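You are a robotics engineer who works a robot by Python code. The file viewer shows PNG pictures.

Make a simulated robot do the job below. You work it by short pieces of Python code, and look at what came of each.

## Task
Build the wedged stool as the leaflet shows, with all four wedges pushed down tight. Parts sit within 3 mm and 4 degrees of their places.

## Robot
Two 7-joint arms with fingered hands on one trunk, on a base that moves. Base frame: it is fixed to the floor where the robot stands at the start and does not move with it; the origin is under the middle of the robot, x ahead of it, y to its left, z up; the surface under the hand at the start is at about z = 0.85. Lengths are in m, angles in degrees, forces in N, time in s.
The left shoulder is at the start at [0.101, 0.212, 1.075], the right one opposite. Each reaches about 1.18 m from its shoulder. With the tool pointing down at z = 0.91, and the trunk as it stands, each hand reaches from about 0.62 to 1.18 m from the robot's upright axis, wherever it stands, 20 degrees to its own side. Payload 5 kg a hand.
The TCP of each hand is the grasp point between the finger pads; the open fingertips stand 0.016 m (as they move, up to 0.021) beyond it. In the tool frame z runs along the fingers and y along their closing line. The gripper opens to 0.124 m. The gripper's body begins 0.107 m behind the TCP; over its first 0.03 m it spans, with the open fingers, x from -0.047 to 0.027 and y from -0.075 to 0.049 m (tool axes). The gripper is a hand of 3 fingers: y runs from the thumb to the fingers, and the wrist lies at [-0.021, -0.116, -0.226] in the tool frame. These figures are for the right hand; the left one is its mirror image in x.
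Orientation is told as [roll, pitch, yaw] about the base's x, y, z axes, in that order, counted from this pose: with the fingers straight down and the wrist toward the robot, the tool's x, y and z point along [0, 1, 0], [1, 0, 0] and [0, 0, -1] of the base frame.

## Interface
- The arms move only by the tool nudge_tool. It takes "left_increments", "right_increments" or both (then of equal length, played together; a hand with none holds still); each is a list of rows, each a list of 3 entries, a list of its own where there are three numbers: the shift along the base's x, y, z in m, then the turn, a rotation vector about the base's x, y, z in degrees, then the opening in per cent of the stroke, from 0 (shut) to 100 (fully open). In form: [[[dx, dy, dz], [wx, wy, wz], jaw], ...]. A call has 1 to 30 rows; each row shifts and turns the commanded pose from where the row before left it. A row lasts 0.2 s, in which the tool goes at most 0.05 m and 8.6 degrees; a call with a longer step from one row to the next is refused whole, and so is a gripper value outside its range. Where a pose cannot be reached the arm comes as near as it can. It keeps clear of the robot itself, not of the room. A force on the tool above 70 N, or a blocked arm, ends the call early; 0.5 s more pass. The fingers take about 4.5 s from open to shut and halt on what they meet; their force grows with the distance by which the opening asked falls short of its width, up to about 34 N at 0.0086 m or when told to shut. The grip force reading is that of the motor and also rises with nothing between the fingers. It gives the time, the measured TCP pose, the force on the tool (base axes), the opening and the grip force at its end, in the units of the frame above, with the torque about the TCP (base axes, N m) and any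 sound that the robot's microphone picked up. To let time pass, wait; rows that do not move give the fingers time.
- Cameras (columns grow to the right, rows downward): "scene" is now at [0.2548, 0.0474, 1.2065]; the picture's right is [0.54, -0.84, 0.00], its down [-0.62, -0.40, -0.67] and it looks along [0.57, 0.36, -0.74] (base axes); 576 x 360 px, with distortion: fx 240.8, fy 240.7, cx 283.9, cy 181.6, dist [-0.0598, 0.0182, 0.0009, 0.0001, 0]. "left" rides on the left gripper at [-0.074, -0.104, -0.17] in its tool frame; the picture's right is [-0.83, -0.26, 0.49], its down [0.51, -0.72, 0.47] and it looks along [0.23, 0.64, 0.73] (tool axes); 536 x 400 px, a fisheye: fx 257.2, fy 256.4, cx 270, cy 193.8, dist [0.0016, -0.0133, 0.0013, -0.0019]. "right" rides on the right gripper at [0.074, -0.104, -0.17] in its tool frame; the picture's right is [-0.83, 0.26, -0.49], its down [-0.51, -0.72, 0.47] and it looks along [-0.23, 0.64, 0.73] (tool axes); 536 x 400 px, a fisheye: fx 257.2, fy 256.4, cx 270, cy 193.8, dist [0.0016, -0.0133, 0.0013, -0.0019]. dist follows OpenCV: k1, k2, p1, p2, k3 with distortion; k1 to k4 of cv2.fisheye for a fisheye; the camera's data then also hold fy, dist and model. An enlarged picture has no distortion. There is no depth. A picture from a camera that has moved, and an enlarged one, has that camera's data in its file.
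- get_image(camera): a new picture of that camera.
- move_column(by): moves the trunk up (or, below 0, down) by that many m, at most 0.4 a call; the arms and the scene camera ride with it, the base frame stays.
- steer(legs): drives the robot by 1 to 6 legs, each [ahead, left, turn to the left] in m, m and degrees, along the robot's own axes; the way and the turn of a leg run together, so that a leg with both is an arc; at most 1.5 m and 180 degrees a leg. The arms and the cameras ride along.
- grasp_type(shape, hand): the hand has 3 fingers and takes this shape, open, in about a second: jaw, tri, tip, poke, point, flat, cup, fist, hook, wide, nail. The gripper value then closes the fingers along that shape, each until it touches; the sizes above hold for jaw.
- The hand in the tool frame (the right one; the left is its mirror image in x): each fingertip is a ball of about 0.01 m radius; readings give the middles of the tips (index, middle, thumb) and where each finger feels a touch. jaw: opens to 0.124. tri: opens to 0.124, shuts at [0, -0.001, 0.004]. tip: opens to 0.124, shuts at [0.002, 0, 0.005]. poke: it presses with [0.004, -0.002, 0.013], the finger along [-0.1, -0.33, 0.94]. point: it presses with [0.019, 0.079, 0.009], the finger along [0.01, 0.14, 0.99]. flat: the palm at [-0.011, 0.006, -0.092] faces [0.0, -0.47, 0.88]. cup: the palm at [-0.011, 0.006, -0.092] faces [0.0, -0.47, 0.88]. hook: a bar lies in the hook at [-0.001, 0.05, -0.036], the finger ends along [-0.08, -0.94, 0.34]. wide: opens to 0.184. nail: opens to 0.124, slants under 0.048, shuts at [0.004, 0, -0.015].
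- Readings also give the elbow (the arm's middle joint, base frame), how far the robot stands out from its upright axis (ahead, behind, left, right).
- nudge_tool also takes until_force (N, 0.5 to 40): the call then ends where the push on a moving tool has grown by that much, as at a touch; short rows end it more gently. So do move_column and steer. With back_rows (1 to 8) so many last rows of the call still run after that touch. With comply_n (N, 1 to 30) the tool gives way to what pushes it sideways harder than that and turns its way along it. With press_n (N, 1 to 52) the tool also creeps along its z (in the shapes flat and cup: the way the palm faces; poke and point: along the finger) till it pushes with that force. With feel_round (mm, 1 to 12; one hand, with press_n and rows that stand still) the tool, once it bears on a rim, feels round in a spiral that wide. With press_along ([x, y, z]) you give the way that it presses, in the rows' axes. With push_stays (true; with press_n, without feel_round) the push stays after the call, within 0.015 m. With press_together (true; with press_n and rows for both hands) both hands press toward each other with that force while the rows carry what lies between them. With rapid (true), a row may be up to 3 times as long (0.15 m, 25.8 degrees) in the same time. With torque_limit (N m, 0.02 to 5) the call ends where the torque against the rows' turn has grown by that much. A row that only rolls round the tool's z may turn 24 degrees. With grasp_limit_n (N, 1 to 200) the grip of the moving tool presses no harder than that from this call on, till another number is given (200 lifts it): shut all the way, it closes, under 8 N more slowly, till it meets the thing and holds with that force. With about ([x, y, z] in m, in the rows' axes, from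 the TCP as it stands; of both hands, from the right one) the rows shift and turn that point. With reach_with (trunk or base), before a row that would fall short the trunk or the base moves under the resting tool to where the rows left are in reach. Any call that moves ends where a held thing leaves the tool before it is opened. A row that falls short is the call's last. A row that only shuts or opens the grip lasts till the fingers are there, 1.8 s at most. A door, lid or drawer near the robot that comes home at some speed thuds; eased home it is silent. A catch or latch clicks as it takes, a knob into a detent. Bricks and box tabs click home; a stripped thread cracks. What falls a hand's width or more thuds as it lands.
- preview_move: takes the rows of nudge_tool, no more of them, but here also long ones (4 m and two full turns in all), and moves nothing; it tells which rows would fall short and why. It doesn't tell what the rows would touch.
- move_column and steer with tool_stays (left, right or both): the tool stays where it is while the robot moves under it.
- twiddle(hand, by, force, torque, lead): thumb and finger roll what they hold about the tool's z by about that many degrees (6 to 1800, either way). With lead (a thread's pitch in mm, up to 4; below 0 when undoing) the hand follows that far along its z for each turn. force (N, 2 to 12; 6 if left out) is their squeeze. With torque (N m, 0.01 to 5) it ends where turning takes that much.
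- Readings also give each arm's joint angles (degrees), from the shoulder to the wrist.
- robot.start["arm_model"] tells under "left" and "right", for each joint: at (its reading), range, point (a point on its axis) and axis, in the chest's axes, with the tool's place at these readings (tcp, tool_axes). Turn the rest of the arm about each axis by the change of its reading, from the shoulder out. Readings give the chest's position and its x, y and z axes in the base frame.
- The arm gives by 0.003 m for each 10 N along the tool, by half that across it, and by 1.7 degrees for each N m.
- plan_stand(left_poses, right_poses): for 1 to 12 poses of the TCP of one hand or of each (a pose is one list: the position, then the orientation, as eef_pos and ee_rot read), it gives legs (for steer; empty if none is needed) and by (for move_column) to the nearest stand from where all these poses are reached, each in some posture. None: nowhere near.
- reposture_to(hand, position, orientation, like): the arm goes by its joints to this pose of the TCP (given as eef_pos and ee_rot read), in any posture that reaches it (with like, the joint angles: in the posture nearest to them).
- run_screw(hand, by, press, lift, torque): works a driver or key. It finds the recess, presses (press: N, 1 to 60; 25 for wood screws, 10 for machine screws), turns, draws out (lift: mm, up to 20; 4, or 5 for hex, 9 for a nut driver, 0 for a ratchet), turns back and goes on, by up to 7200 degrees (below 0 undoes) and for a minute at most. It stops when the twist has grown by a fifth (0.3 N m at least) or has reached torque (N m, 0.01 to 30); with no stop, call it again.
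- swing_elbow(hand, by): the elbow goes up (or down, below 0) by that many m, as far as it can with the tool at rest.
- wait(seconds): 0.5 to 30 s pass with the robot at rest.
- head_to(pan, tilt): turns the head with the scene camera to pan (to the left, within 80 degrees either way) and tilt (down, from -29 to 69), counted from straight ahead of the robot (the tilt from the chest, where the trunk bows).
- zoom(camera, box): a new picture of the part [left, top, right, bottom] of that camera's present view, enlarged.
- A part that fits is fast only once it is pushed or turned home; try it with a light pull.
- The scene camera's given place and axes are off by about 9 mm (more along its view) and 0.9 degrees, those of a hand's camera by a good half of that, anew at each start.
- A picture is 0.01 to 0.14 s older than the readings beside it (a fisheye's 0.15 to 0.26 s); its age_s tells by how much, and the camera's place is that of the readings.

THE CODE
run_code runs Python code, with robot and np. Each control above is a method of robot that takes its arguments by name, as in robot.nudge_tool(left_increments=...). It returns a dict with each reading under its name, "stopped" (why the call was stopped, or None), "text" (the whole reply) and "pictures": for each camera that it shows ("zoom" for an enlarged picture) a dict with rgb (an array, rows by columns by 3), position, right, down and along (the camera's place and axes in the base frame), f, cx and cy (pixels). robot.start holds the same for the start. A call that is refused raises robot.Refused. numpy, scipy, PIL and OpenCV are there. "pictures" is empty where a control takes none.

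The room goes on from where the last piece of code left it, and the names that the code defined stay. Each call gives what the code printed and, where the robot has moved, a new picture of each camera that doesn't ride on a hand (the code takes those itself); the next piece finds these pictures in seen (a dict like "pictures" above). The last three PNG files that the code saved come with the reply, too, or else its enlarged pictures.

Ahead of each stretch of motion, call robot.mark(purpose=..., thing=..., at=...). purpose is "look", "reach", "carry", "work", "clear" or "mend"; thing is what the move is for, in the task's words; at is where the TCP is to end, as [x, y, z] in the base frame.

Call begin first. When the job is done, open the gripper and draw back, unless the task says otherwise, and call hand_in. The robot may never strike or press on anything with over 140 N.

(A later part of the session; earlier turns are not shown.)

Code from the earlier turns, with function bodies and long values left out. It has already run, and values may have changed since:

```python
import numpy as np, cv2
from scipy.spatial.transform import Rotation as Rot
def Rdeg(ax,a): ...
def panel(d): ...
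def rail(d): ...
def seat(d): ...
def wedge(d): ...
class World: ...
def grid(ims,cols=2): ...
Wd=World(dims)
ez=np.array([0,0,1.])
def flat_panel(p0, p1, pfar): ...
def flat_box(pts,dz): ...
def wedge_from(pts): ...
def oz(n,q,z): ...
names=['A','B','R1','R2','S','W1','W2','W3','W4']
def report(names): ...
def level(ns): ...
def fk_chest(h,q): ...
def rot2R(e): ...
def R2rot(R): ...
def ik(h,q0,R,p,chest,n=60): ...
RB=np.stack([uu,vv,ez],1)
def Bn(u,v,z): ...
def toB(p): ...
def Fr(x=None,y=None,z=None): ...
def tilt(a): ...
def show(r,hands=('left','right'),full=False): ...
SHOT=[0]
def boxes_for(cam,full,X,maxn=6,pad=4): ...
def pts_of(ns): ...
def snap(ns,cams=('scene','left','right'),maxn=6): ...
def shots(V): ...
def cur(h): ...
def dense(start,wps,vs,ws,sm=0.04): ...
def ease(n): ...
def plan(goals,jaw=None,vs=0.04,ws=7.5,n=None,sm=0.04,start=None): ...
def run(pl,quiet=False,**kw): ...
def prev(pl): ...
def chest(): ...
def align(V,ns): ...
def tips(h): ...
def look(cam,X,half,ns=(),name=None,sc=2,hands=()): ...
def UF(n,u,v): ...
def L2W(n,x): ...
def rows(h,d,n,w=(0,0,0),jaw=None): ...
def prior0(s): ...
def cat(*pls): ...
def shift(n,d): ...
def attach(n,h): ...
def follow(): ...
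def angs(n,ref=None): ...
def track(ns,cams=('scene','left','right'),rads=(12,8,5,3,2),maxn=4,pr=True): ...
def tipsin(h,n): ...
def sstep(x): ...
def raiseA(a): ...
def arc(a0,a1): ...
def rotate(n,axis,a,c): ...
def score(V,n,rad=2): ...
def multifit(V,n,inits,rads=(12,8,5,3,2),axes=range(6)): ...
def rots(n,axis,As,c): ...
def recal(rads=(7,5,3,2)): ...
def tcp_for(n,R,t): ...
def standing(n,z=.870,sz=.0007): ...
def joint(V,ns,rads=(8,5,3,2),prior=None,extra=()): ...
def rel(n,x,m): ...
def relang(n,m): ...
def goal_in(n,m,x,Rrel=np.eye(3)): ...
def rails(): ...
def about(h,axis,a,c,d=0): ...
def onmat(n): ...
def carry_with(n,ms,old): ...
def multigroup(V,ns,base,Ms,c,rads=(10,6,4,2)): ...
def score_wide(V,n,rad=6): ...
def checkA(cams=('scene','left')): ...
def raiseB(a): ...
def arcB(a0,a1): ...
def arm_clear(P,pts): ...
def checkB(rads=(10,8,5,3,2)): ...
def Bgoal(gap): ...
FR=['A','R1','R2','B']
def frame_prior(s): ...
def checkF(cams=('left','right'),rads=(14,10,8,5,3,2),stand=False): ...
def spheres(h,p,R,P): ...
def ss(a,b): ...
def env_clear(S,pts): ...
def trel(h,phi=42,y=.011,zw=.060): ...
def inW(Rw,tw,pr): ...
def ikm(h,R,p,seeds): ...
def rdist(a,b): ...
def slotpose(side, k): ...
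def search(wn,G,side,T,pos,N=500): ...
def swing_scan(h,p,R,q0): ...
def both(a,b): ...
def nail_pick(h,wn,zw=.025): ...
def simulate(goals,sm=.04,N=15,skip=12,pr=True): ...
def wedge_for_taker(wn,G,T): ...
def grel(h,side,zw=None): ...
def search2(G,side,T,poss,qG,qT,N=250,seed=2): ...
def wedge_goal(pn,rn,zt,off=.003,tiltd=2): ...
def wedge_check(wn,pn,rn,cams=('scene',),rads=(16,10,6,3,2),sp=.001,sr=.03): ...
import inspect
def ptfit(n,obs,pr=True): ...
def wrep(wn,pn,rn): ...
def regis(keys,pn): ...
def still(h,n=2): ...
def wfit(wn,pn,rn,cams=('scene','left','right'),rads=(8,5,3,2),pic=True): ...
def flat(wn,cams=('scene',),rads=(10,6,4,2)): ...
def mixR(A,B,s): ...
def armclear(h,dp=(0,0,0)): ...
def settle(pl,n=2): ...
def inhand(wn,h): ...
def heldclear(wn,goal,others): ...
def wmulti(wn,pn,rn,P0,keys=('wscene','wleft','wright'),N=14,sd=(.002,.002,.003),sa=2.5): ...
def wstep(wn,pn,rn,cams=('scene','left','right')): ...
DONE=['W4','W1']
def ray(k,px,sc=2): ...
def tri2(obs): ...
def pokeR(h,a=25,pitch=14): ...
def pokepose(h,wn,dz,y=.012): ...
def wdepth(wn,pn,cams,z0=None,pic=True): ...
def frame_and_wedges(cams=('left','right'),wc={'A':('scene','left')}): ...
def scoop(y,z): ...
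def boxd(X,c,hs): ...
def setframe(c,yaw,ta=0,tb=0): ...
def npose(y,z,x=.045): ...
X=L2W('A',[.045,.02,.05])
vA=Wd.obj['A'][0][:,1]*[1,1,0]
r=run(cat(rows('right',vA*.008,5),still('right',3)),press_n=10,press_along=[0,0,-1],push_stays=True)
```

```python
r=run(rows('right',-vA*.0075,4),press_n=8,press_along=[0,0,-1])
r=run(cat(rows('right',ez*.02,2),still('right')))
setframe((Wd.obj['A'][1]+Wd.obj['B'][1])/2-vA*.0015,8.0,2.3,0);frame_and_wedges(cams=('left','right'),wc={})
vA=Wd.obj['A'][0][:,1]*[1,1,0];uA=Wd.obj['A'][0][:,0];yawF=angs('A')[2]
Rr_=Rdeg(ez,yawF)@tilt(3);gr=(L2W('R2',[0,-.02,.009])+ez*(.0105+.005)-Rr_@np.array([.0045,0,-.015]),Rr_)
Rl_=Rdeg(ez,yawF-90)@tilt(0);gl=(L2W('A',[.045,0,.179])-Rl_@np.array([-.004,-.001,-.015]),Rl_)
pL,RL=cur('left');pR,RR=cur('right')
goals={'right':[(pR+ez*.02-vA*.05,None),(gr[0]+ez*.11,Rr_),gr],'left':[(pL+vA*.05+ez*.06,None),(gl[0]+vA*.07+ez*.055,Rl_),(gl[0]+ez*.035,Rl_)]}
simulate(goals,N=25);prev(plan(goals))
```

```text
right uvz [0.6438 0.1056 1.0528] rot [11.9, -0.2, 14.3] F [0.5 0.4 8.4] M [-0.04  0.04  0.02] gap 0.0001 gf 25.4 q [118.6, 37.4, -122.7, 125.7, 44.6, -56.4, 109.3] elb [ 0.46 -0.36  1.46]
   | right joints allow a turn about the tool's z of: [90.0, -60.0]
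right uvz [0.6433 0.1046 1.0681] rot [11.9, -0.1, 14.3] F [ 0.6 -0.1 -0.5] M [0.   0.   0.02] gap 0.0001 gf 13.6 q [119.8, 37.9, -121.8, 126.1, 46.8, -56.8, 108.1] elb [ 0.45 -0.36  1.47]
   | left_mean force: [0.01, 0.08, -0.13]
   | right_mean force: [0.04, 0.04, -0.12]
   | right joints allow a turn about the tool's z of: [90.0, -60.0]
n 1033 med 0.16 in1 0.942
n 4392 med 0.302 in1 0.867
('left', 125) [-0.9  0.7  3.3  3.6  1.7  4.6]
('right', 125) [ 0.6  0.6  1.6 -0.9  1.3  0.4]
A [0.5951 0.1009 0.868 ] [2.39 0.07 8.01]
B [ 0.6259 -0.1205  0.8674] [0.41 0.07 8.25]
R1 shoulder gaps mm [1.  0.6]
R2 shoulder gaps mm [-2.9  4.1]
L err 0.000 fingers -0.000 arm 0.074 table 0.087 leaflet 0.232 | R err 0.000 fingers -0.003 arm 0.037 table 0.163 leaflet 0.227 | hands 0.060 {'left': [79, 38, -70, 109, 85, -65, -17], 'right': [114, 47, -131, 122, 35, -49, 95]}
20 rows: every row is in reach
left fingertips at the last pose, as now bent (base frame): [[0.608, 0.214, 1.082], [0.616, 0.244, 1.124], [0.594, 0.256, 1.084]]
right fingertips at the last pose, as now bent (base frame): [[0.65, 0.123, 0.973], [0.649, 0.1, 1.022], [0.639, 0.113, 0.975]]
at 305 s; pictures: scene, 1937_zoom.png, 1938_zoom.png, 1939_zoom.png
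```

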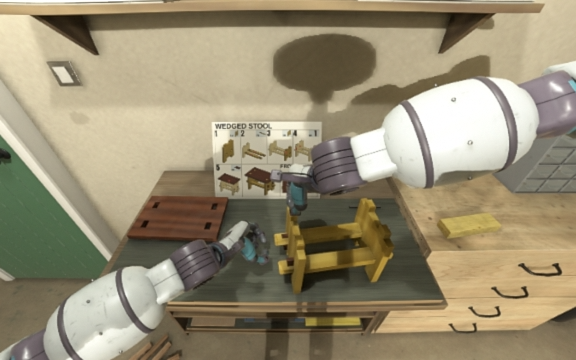

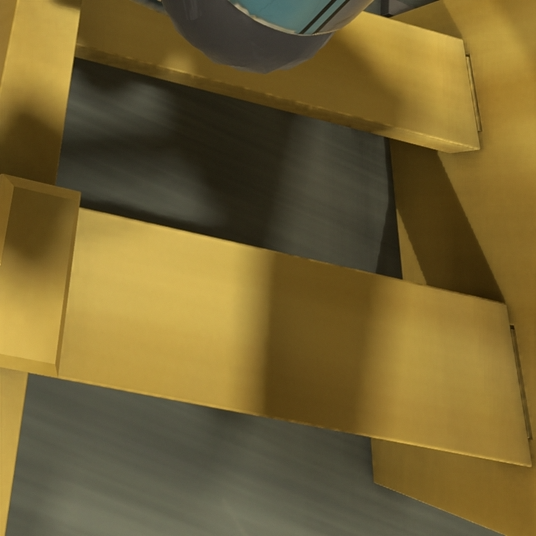

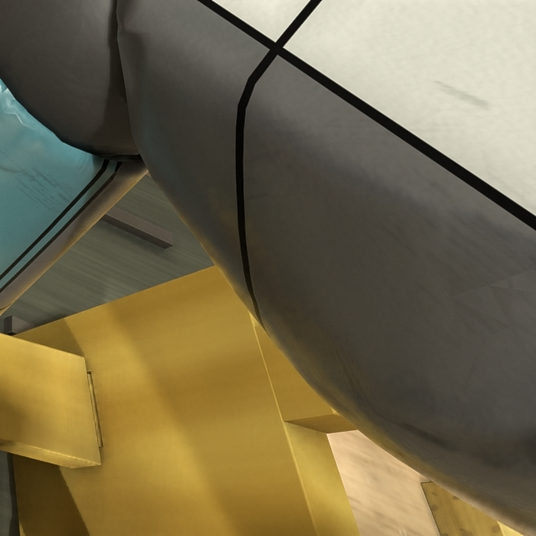

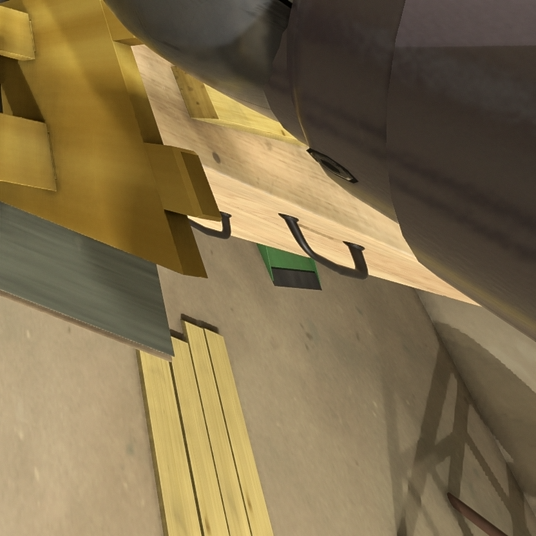

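```python
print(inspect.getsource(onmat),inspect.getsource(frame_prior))
def fprior(s):
    o=[frame_prior(s),[(s.obj['A'][1][2]-.8702)/.00003]]
    for n in ('R1','R2'): o.append([(rel(n,[0,.1007,0],'A')[1]+.009)/.0001])
    return np.concatenate(o)
def checkF(cams=('left','right'),rads=(14,10,8,5,3,2),stand=False):
    pr=fprior;V=snap(FR,('scene',),maxn=6)
    Wd.fit([(V,names)],[('obj',n) for n in FR],rads=rads,prior=pr,verbose=False)
    if cams:
        SHOT[0]-=1;V+=snap(FR,cams,maxn=7)
        for c in cams: Wd.fit([([p for p in V if p['cam']==c],FR)],[('shot',(c,SHOT[0]))],rads=(14,10,6,4),verbose=False)
        joint(V,FR,rads=(8,6,4,3,2),prior=pr)
    print('A',toB(Wd.obj['A'][1]),angs('A'),'B',toB(Wd.obj['B'][1]),np.round(np.degrees(Rot.from_matrix(RB.T@Wd.obj['B'][0]@Rdeg(ez,180)).as_rotvec()),2))
    for n in ('R1','R2'): print(n,'shoulder gaps mm',np.round([-(rel(n,[0,.1007,0],'A')[1]+.009)*1000,-(rel(n,[0,-.1007,0],'B')[1]+.009)*1000],1),'vs A',relang(n,'A'))
    return V
frame_and_wedges(cams=(),wc={})
gr=(L2W('R2',[0,-.02,.009])+ez*(.0105+.004)-Rr_@np.array([.0045,0,-.015]),Rr_);gl=(L2W('A',[.045,0,.179])-Rl_@np.array([-.004,-.001,-.015]),Rl_)
goals={'right':[(pR+ez*.02-vA*.05,None),(gr[0]+ez*.11,Rr_),gr],'left':[(pL+vA*.05+ez*.06,None),(gl[0]+vA*.07+ez*.055,Rl_),(gl[0]+ez*.03,Rl_)]}
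r=run(settle(plan(goals,jaw={'left':26},sm=.025)));print(tipsin('left','A'),tipsin('right','R2'))
X=L2W('A',[.045,0,.19]);look('scene',X,40,ns=FR,name='a',hands=('left',));look('left',X,80,ns=FR,name='b',hands=('left',));look('right',cur('right')[0],80,ns=FR,name='c',hands=('right',));
```

```text
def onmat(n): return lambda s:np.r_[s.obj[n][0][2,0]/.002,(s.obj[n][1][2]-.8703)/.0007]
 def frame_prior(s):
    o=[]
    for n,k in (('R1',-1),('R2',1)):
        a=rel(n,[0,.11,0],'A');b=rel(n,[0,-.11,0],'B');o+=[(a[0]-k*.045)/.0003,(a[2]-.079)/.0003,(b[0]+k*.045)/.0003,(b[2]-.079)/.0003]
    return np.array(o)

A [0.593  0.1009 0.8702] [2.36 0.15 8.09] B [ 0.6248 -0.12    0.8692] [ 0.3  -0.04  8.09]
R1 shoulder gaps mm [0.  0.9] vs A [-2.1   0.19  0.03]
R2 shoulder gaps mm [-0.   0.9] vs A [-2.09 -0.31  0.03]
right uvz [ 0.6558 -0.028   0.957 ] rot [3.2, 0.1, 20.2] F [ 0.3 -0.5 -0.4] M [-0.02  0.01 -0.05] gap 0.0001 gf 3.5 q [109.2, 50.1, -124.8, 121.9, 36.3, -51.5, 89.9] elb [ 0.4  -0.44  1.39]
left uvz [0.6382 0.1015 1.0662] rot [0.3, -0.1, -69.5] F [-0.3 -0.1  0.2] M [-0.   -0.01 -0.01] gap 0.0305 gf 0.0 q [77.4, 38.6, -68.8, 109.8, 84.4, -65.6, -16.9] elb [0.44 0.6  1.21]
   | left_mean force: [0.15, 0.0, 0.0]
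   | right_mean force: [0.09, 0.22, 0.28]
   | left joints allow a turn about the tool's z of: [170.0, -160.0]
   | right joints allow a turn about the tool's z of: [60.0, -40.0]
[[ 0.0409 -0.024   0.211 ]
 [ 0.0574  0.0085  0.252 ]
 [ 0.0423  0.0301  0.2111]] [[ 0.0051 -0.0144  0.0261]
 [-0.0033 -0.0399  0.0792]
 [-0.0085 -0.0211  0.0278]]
at 311 s; pictures: scene, a.png, b.png, c.png
```

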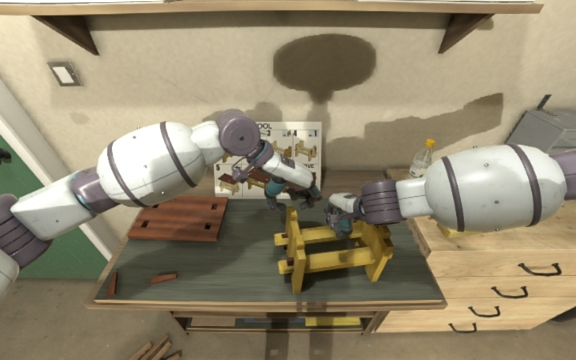

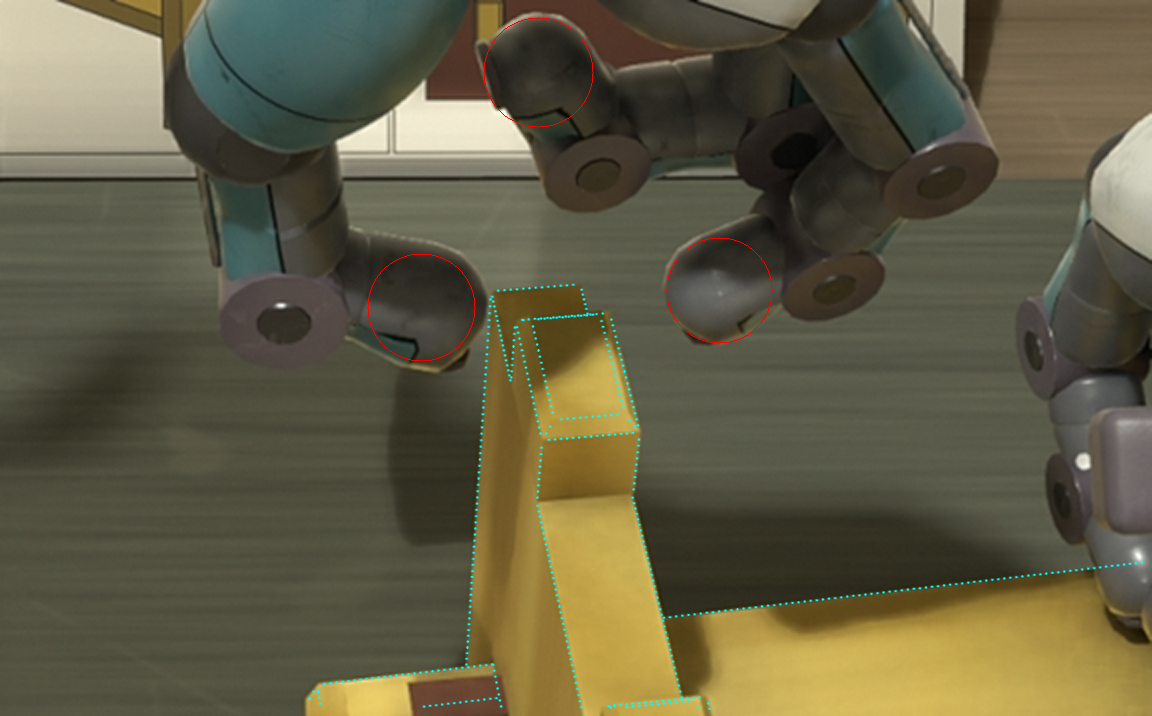

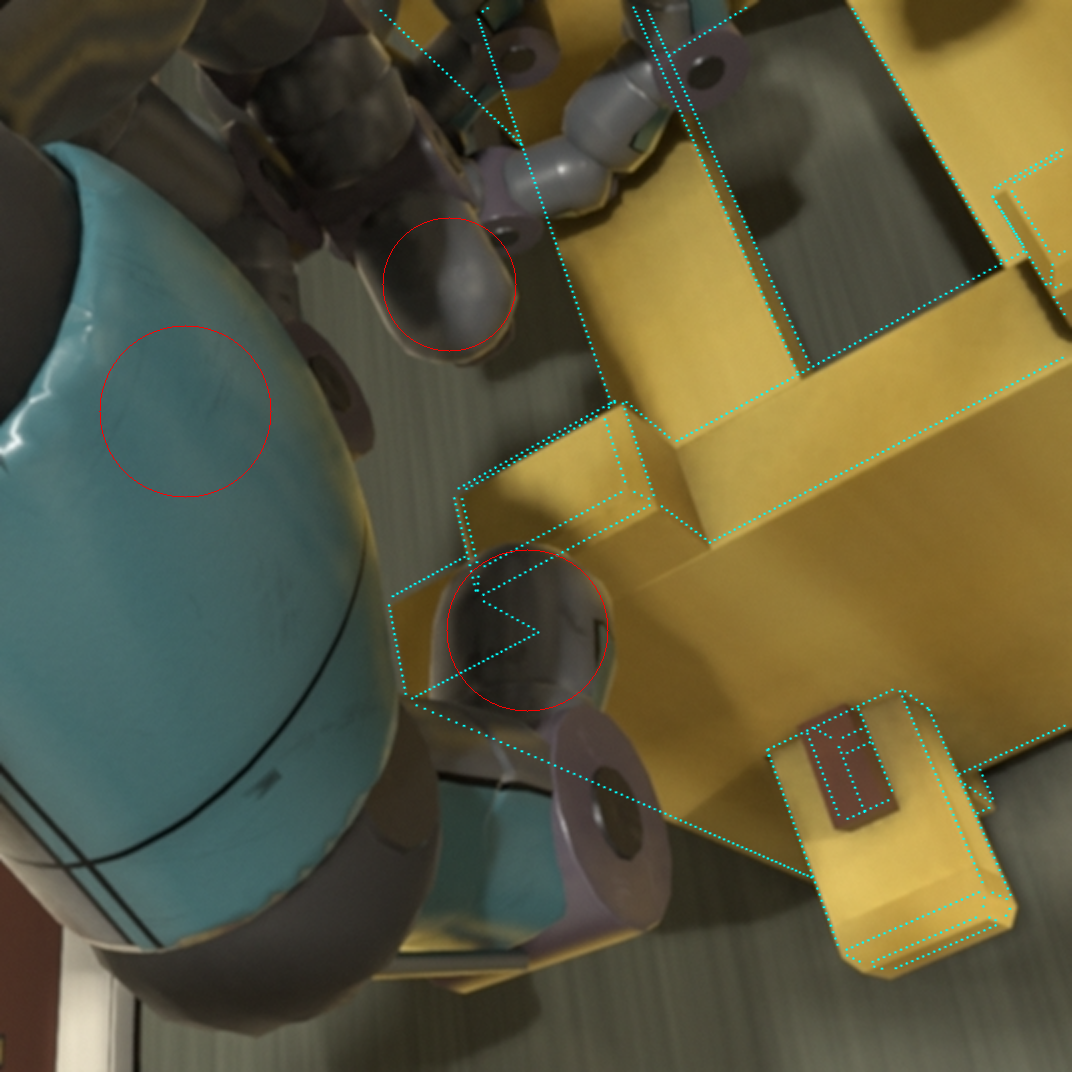

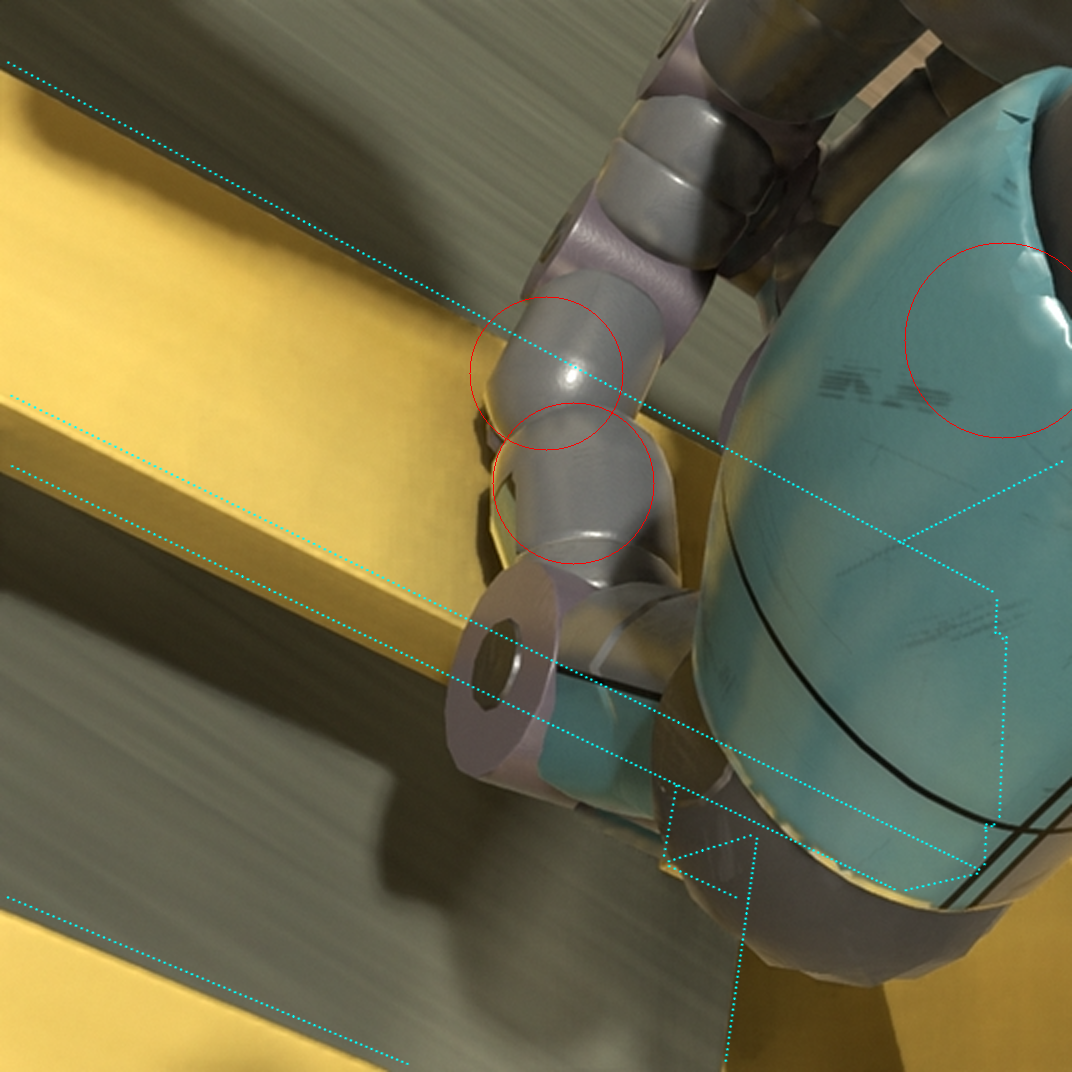

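```python
r=run(both(rows('left',-ez*.029+uA*.002-vA*.002,4),rows('right',-ez*.005,4)) if False else {**rows('left',-ez*.029+uA*.002-vA*.002,4),**rows('right',-ez*.005,4)},quiet=True)
r=run(rows('right',[0,0,0],7),press_n=38,press_along=[0,0,-1],push_stays=True)
r=run(rows('left',[0,0,0],3,jaw=0),grasp_limit_n=22);print(tipsin('left','A'))
def brief(r): print(toB(cur('left')[0]),np.round(np.array(r['left_mean force'])@Wd.obj['R1'][0],1),toB(cur('right')[0]),np.round(np.array(r['right_mean force'])@Wd.obj['R1'][0],1),[l for l in r['text'].split('\n') if 'sound' in l or 'hear' in l],r['stopped'])
for i in range(3):
    r=run(cat(rows('left',vA*.003,2),still('left')),quiet=True);brief(r)
frame_and_wedges(cams=('left',),wc={'A':('scene','left')});look('scene',L2W('R1',[.03,0,.02]),85,ns=FR+DONE,name='b');
```

```text
right uvz [ 0.6567 -0.0258  0.9482] rot [3.9, -1.1, 20.5] F [-2.1  0.5 39.5] M [ 0.45 -0.27  0.02] gap 0.0031 gf 13.6 q [107.0, 50.5, -123.8, 121.3, 33.5, -50.7, 90.9] elb [ 0.4  -0.44  1.37]
   | left_mean force: [-0.04, 0.06, 0.12]
   | right_mean force: [-1.45, -0.17, 28.56]
   | right_still pressing with: 38
   | right_touch: [[0.0066, 0.0014, -0.0116], -, -]
   | right joints allow a turn about the tool's z of: [60.0, -40.0]
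left uvz [0.641  0.1003 1.0385] rot [0.5, -0.1, -69.5] F [-5.7  0.   1.6] M [ 0.05 -0.06  0.  ] gap 0.0116 gf 22.3 q [76.0, 38.2, -70.5, 108.4, 83.0, -63.5, -18.3] elb [0.43 0.6  1.21]
   | left_mean force: [-0.49, -0.35, 0.0]
   | left_touch: [[-0.0038, 0.0087, -0.011], -, [-0.0003, -0.0095, -0.0105]]
   | right_mean force: [-2.14, -1.0, 36.8]
   | right_still pressing with: 38
   | right_touch: [[0.0066, 0.0016, -0.0109], -, -]
   | left joints allow a turn about the tool's z of: [170.0, -170.0]
[[ 0.0425 -0.0165  0.1828]
 [ 0.06    0.0056  0.239 ]
 [ 0.0446  0.0175  0.1846]]
[0.6408 0.1007 1.0385] [-6.3 -4.7 -0.1] [ 0.6562 -0.0276  0.948 ] [ 0.4  2.3 37.2] [] None
[0.6398 0.1019 1.0365] [ -5.4 -10.   -0.2] [ 0.6561 -0.0275  0.948 ] [-0.6  3.3 37.2] [] None
[0.6402 0.1018 1.0375] [ -4.3 -13.7  -0.1] [ 0.656  -0.0274  0.948 ] [-0.5  4.1 37.2] [] None
n 2125 med 0.226 in1 0.893
('left', 127) [-0.2  0.3 -0.8 -2.4 -0.8  0.8]
A [0.5934 0.1018 0.8702] [2.67 0.2  7.97] B [ 0.6245 -0.1202  0.8696] [-0.01 -0.01  7.93]
R1 shoulder gaps mm [0.1 0.9] vs A [-2.39 -0.06 -0.01]
R2 shoulder gaps mm [0. 1.] vs A [-2.45 -0.18  0.05]
W1 depth mm 45.3
W4 depth mm 61.7
at 320 s; pictures: scene, dscene.png, dleft.png, b.png
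```

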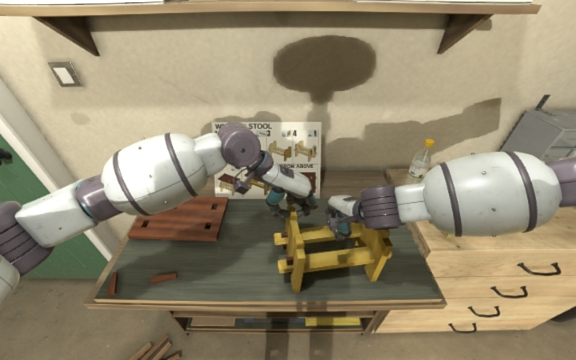

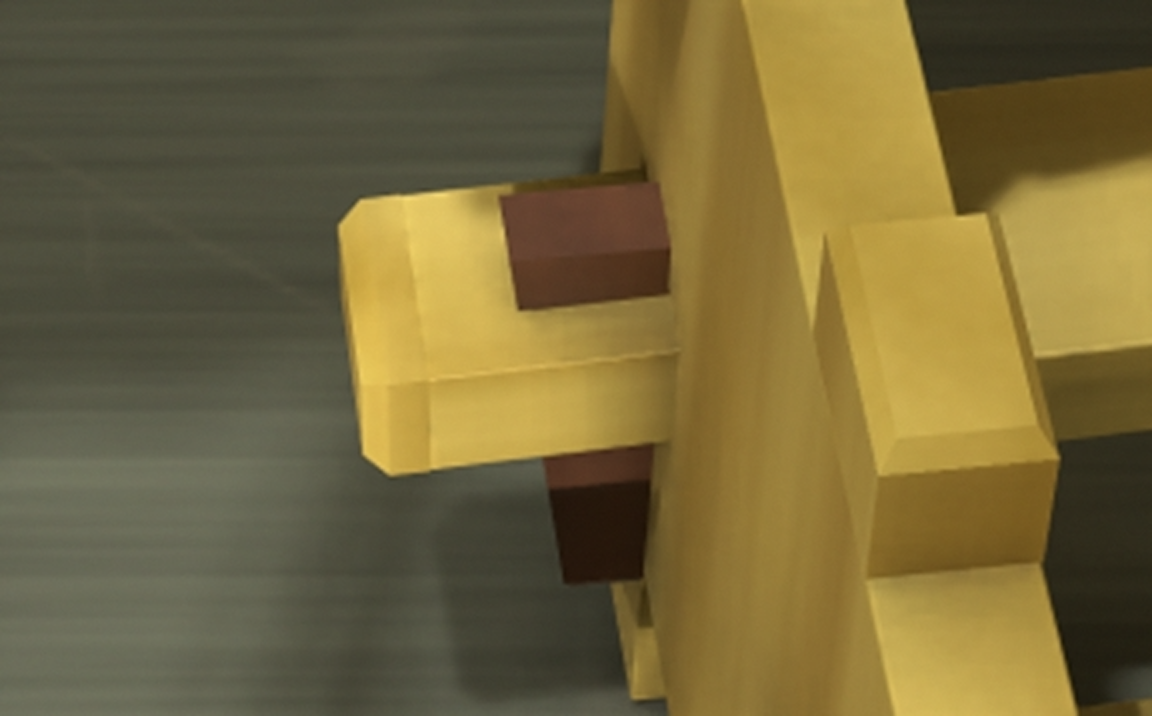

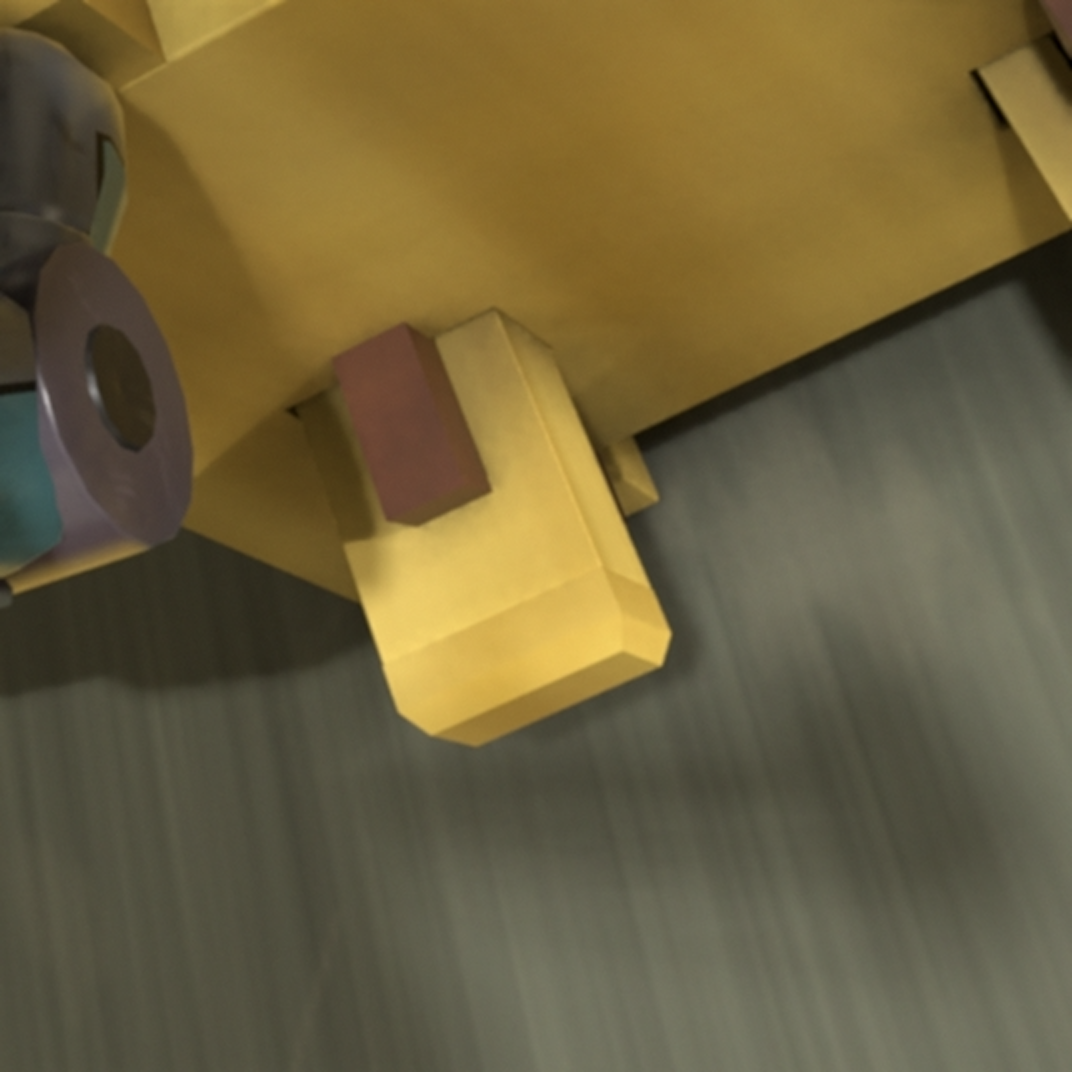

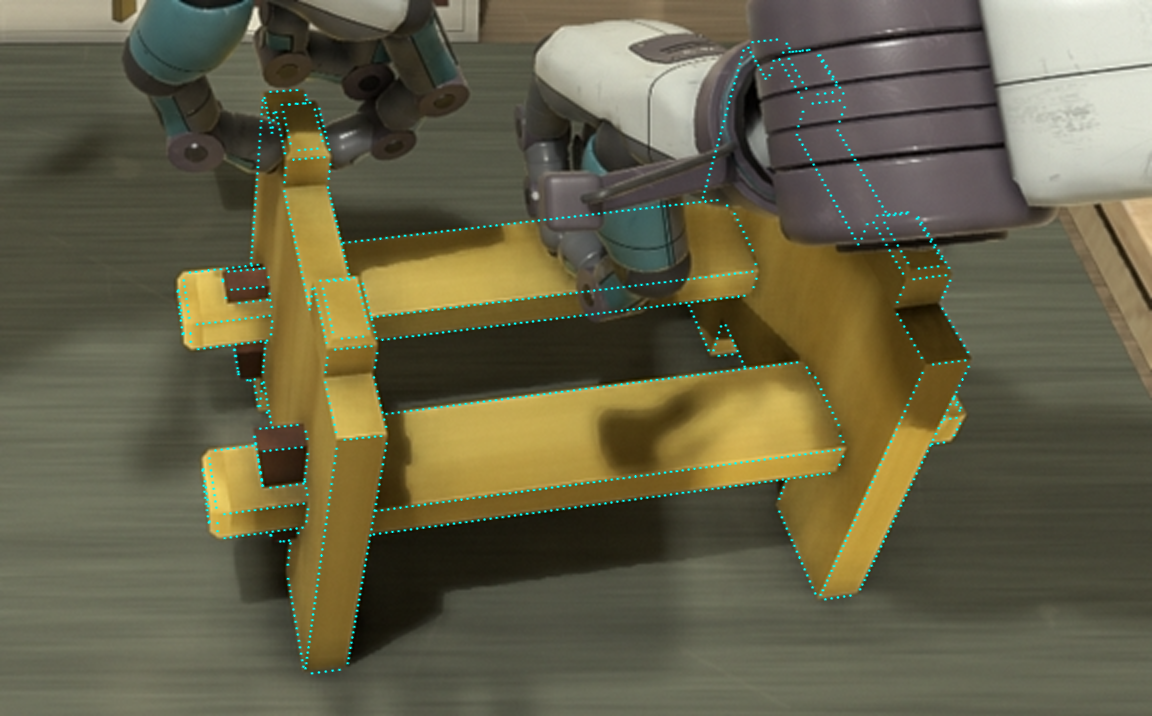

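```python
r=run(rows('left',[0,0,0],2,jaw=0),grasp_limit_n=30,quiet=True)
last=0
for i in range(4):
    r=run(cat(rows('left',vA*.0025,2),still('left')),quiet=True);brief(r);f=-np.array(r['left_mean force'])@vA
    if f<last-2 or f>26: break
    last=f
print(tipsin('left','A'),r['left_finger_gap'])
frame_and_wedges(cams=('left',),wc={'A':('scene','left')});look('scene',L2W('R1',[.03,0,.02]),85,ns=FR+DONE,name='b');
```

```text
[0.6417 0.104  1.0386] [ -1.1 -19.3   0.1] [ 0.656  -0.0272  0.948 ] [-0.9  5.9 38.2] [] None
[0.6415 0.1052 1.0381] [  1.2 -23.7   0.1] [ 0.656  -0.0271  0.948 ] [-1.5  6.8 38.7] [] None
[0.6414 0.1072 1.0373] [  1.1 -26.5  -0.4] [ 0.656 -0.027  0.948] [-1.2  7.3 37.9] [] None
[[ 0.0395 -0.0142  0.1806]
 [ 0.0608  0.013   0.2375]
 [ 0.044   0.0196  0.1843]] 0.0117
n 2102 med 0.233 in1 0.901
('left', 130) [-0.1 -0.8 -0.2 -1.2  0.8  0.5]
A [0.5936 0.1022 0.8702] [2.6  0.09 7.96] B [ 0.6244 -0.1201  0.8698] [-0.24 -0.06  7.94]
R1 shoulder gaps mm [0.2 0.8] vs A [-2.42  0.01 -0.06]
R2 shoulder gaps mm [0.1 0.9] vs A [-2.46 -0.15 -0.06]
W1 depth mm 45.4
W4 depth mm 62.1
at 323 s; pictures: scene, dscene.png, dleft.png, b.png
```

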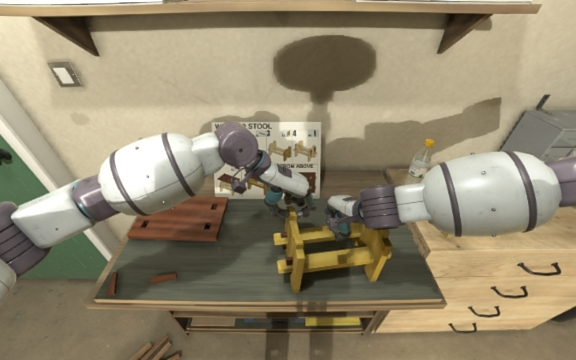

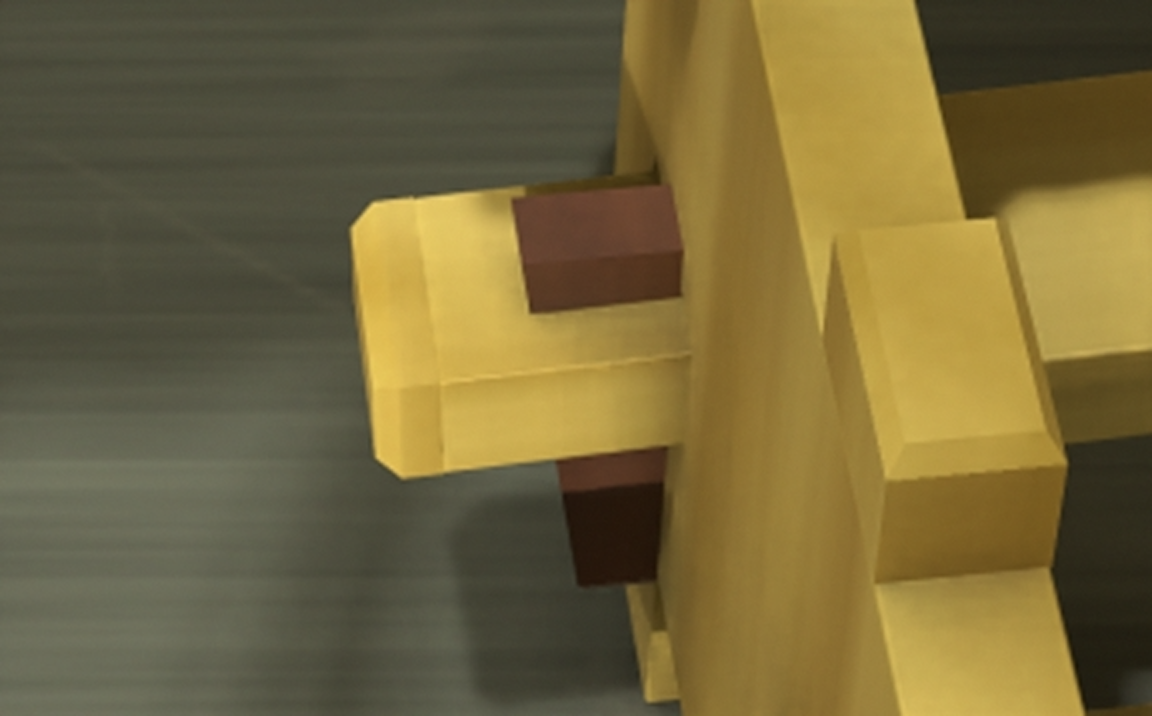

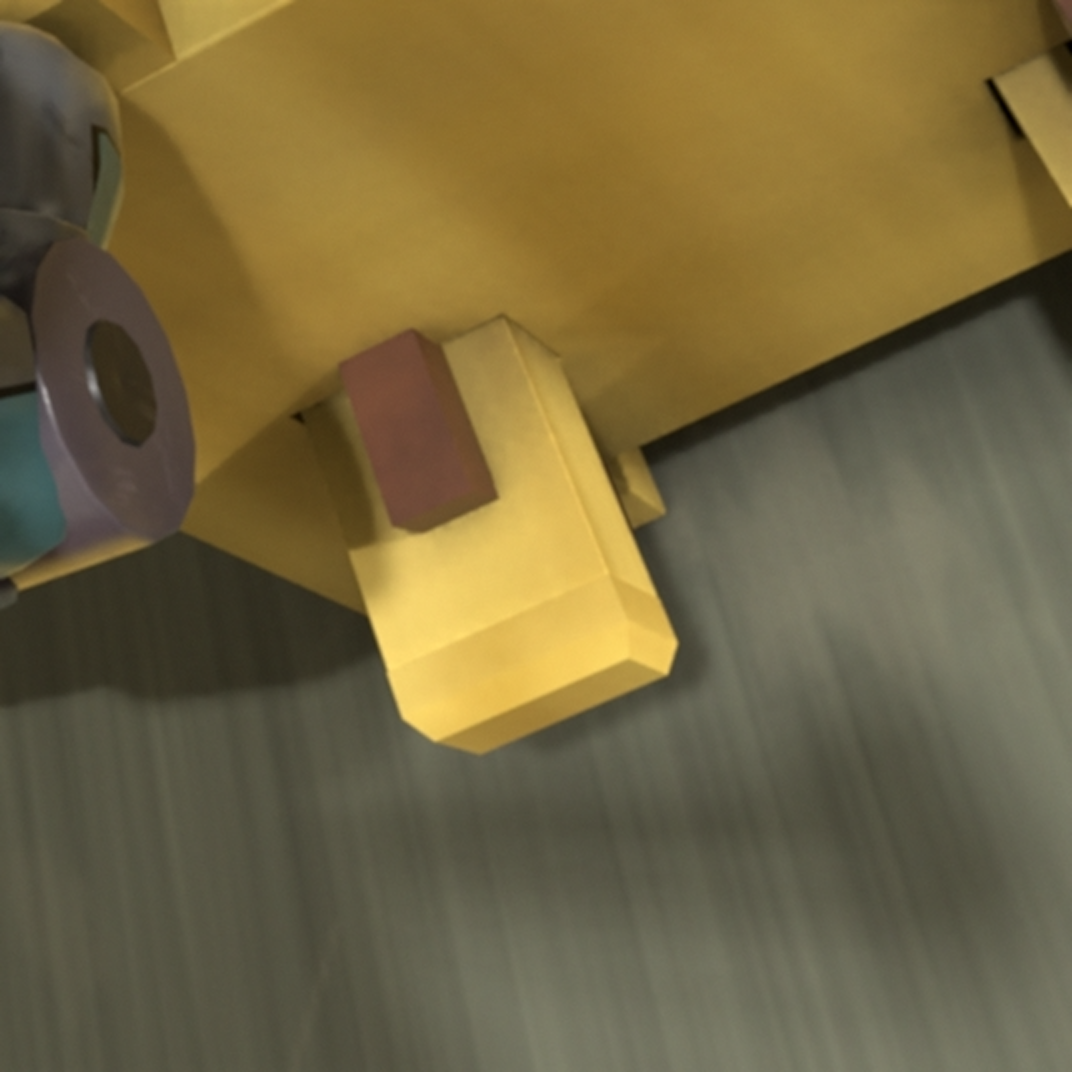

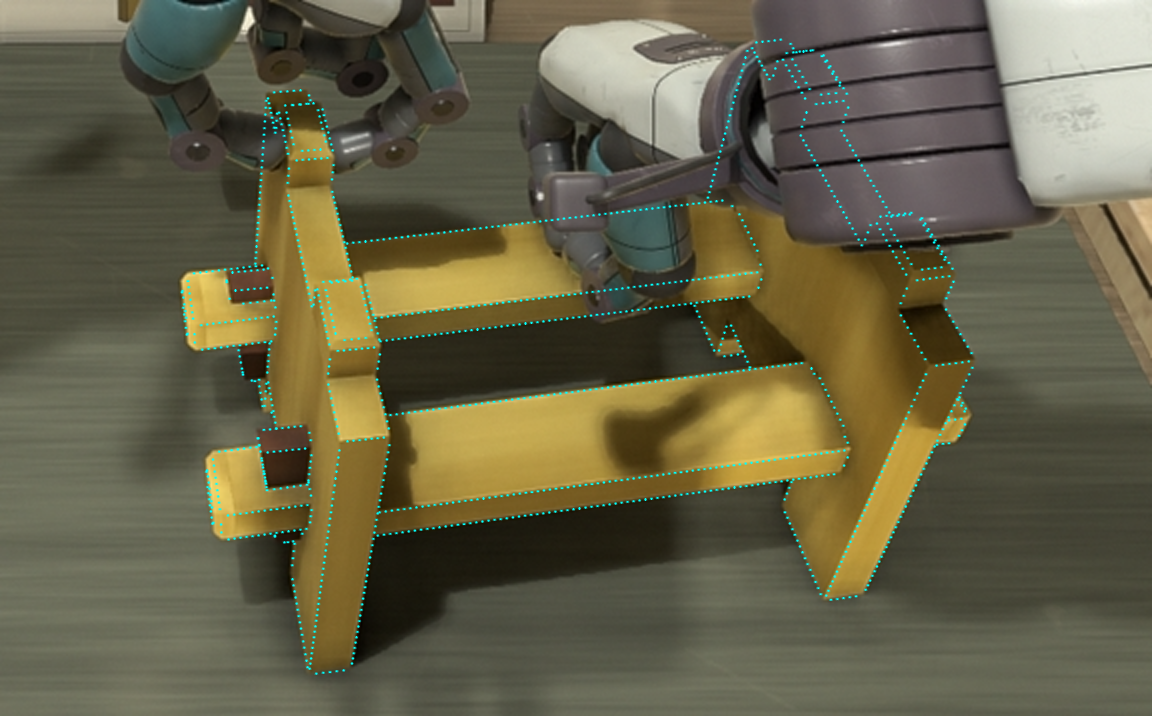

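```python
r=run(rows('right',[0,0,0],5,jaw=0),press_n=52,press_along=[0,0,-1],push_stays=True,grasp_limit_n=30)
r=run(rows('left',[0,0,0],2,jaw=0),grasp_limit_n=200,quiet=True);brief(r)
last=0
for i in range(5):
    r=run(cat(rows('left',vA*.002-ez*.0005,2),still('left')),quiet=True);brief(r);f=-np.array(r['left_mean force'])@vA;print(r['left_finger_gap'],r['left_gripper_force'])
    if f<last+.5 or f>38: break
    last=f
print(tipsin('left','A'),r['left_finger_gap'])
frame_and_wedges(cams=('left',),wc={'A':('scene','left')});look('scene',L2W('R1',[.03,0,.02]),85,ns=FR+DONE,name='b');
```

```text
right uvz [ 0.6571 -0.0255  0.9488] rot [4.3, -1.5, 20.6] F [-6.4  4.6 52. ] M [ 0.49 -0.3   0.13] gap 0.0028 gf 29.8 q [106.6, 50.5, -123.5, 121.3, 32.9, -50.5, 91.0] elb [ 0.4  -0.44  1.37]
   | left_mean force: [11.74, -22.62, 0.5]
   | left_touch: [[-0.009, 0.0147, -0.0122], -, [-0.0012, -0.0026, -0.0116]]
   | right_mean force: [-6.62, 3.33, 49.6]
   | right_still pressing with: 52
   | right_touch: [[0.0078, 0.0022, -0.0116], -, -]
   | right joints allow a turn about the tool's z of: [70.0, -40.0]
[0.6391 0.1075 1.0396] [  1.9 -25.1   0.3] [ 0.6572 -0.0254  0.9488] [-4.8  5.  51.9] [] None
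[0.639  0.1079 1.0399] [ -0.1 -28.4   0.2] [ 0.6572 -0.0253  0.9489] [-4.4  6.9 49.9] [] None
0.0113 33.7
[0.6383 0.108  1.0392] [  0.3 -30.4   0.2] [ 0.6572 -0.0252  0.9489] [-4.4  7.8 49.6] [] None
0.0117 33.8
[0.6377 0.1102 1.0372] [  0.2 -31.3   1.5] [ 0.6562 -0.0248  0.9475] [-4.1  9.3 49.9] [] None
0.0121 33.8
[0.6384 0.1117 1.0391] [  0.3 -33.5   3.1] [ 0.6562 -0.0247  0.9475] [-4.1  9.9 49.3] [] None
0.0122 33.8
[0.638  0.1117 1.0384] [  0.3 -35.9   3.6] [ 0.6561 -0.0247  0.9475] [-3.5 11.  49.3] [] None
0.0127 33.8
[[ 0.0392 -0.0138  0.1809]
 [ 0.0582  0.0175  0.2383]
 [ 0.0424  0.0205  0.1863]] 0.0127
n 2097 med 0.237 in1 0.902
('left', 133) [-0.4 -1.1 -0.2 -0.7 -0.3  2.5]
A [0.5937 0.1028 0.8702] [2.21 0.07 7.92] B [ 0.6245 -0.1199  0.8699] [-0.66 -0.07  8.09]
R1 shoulder gaps mm [0.1 1.4] vs A [-2.08  0.05 -0.01]
R2 shoulder gaps mm [0.  1.2] vs A [-2.08 -0.2   0.04]
W1 depth mm 45.3
W4 depth mm 61.8
at 329 s; pictures: scene, dscene.png, dleft.png, b.png
```

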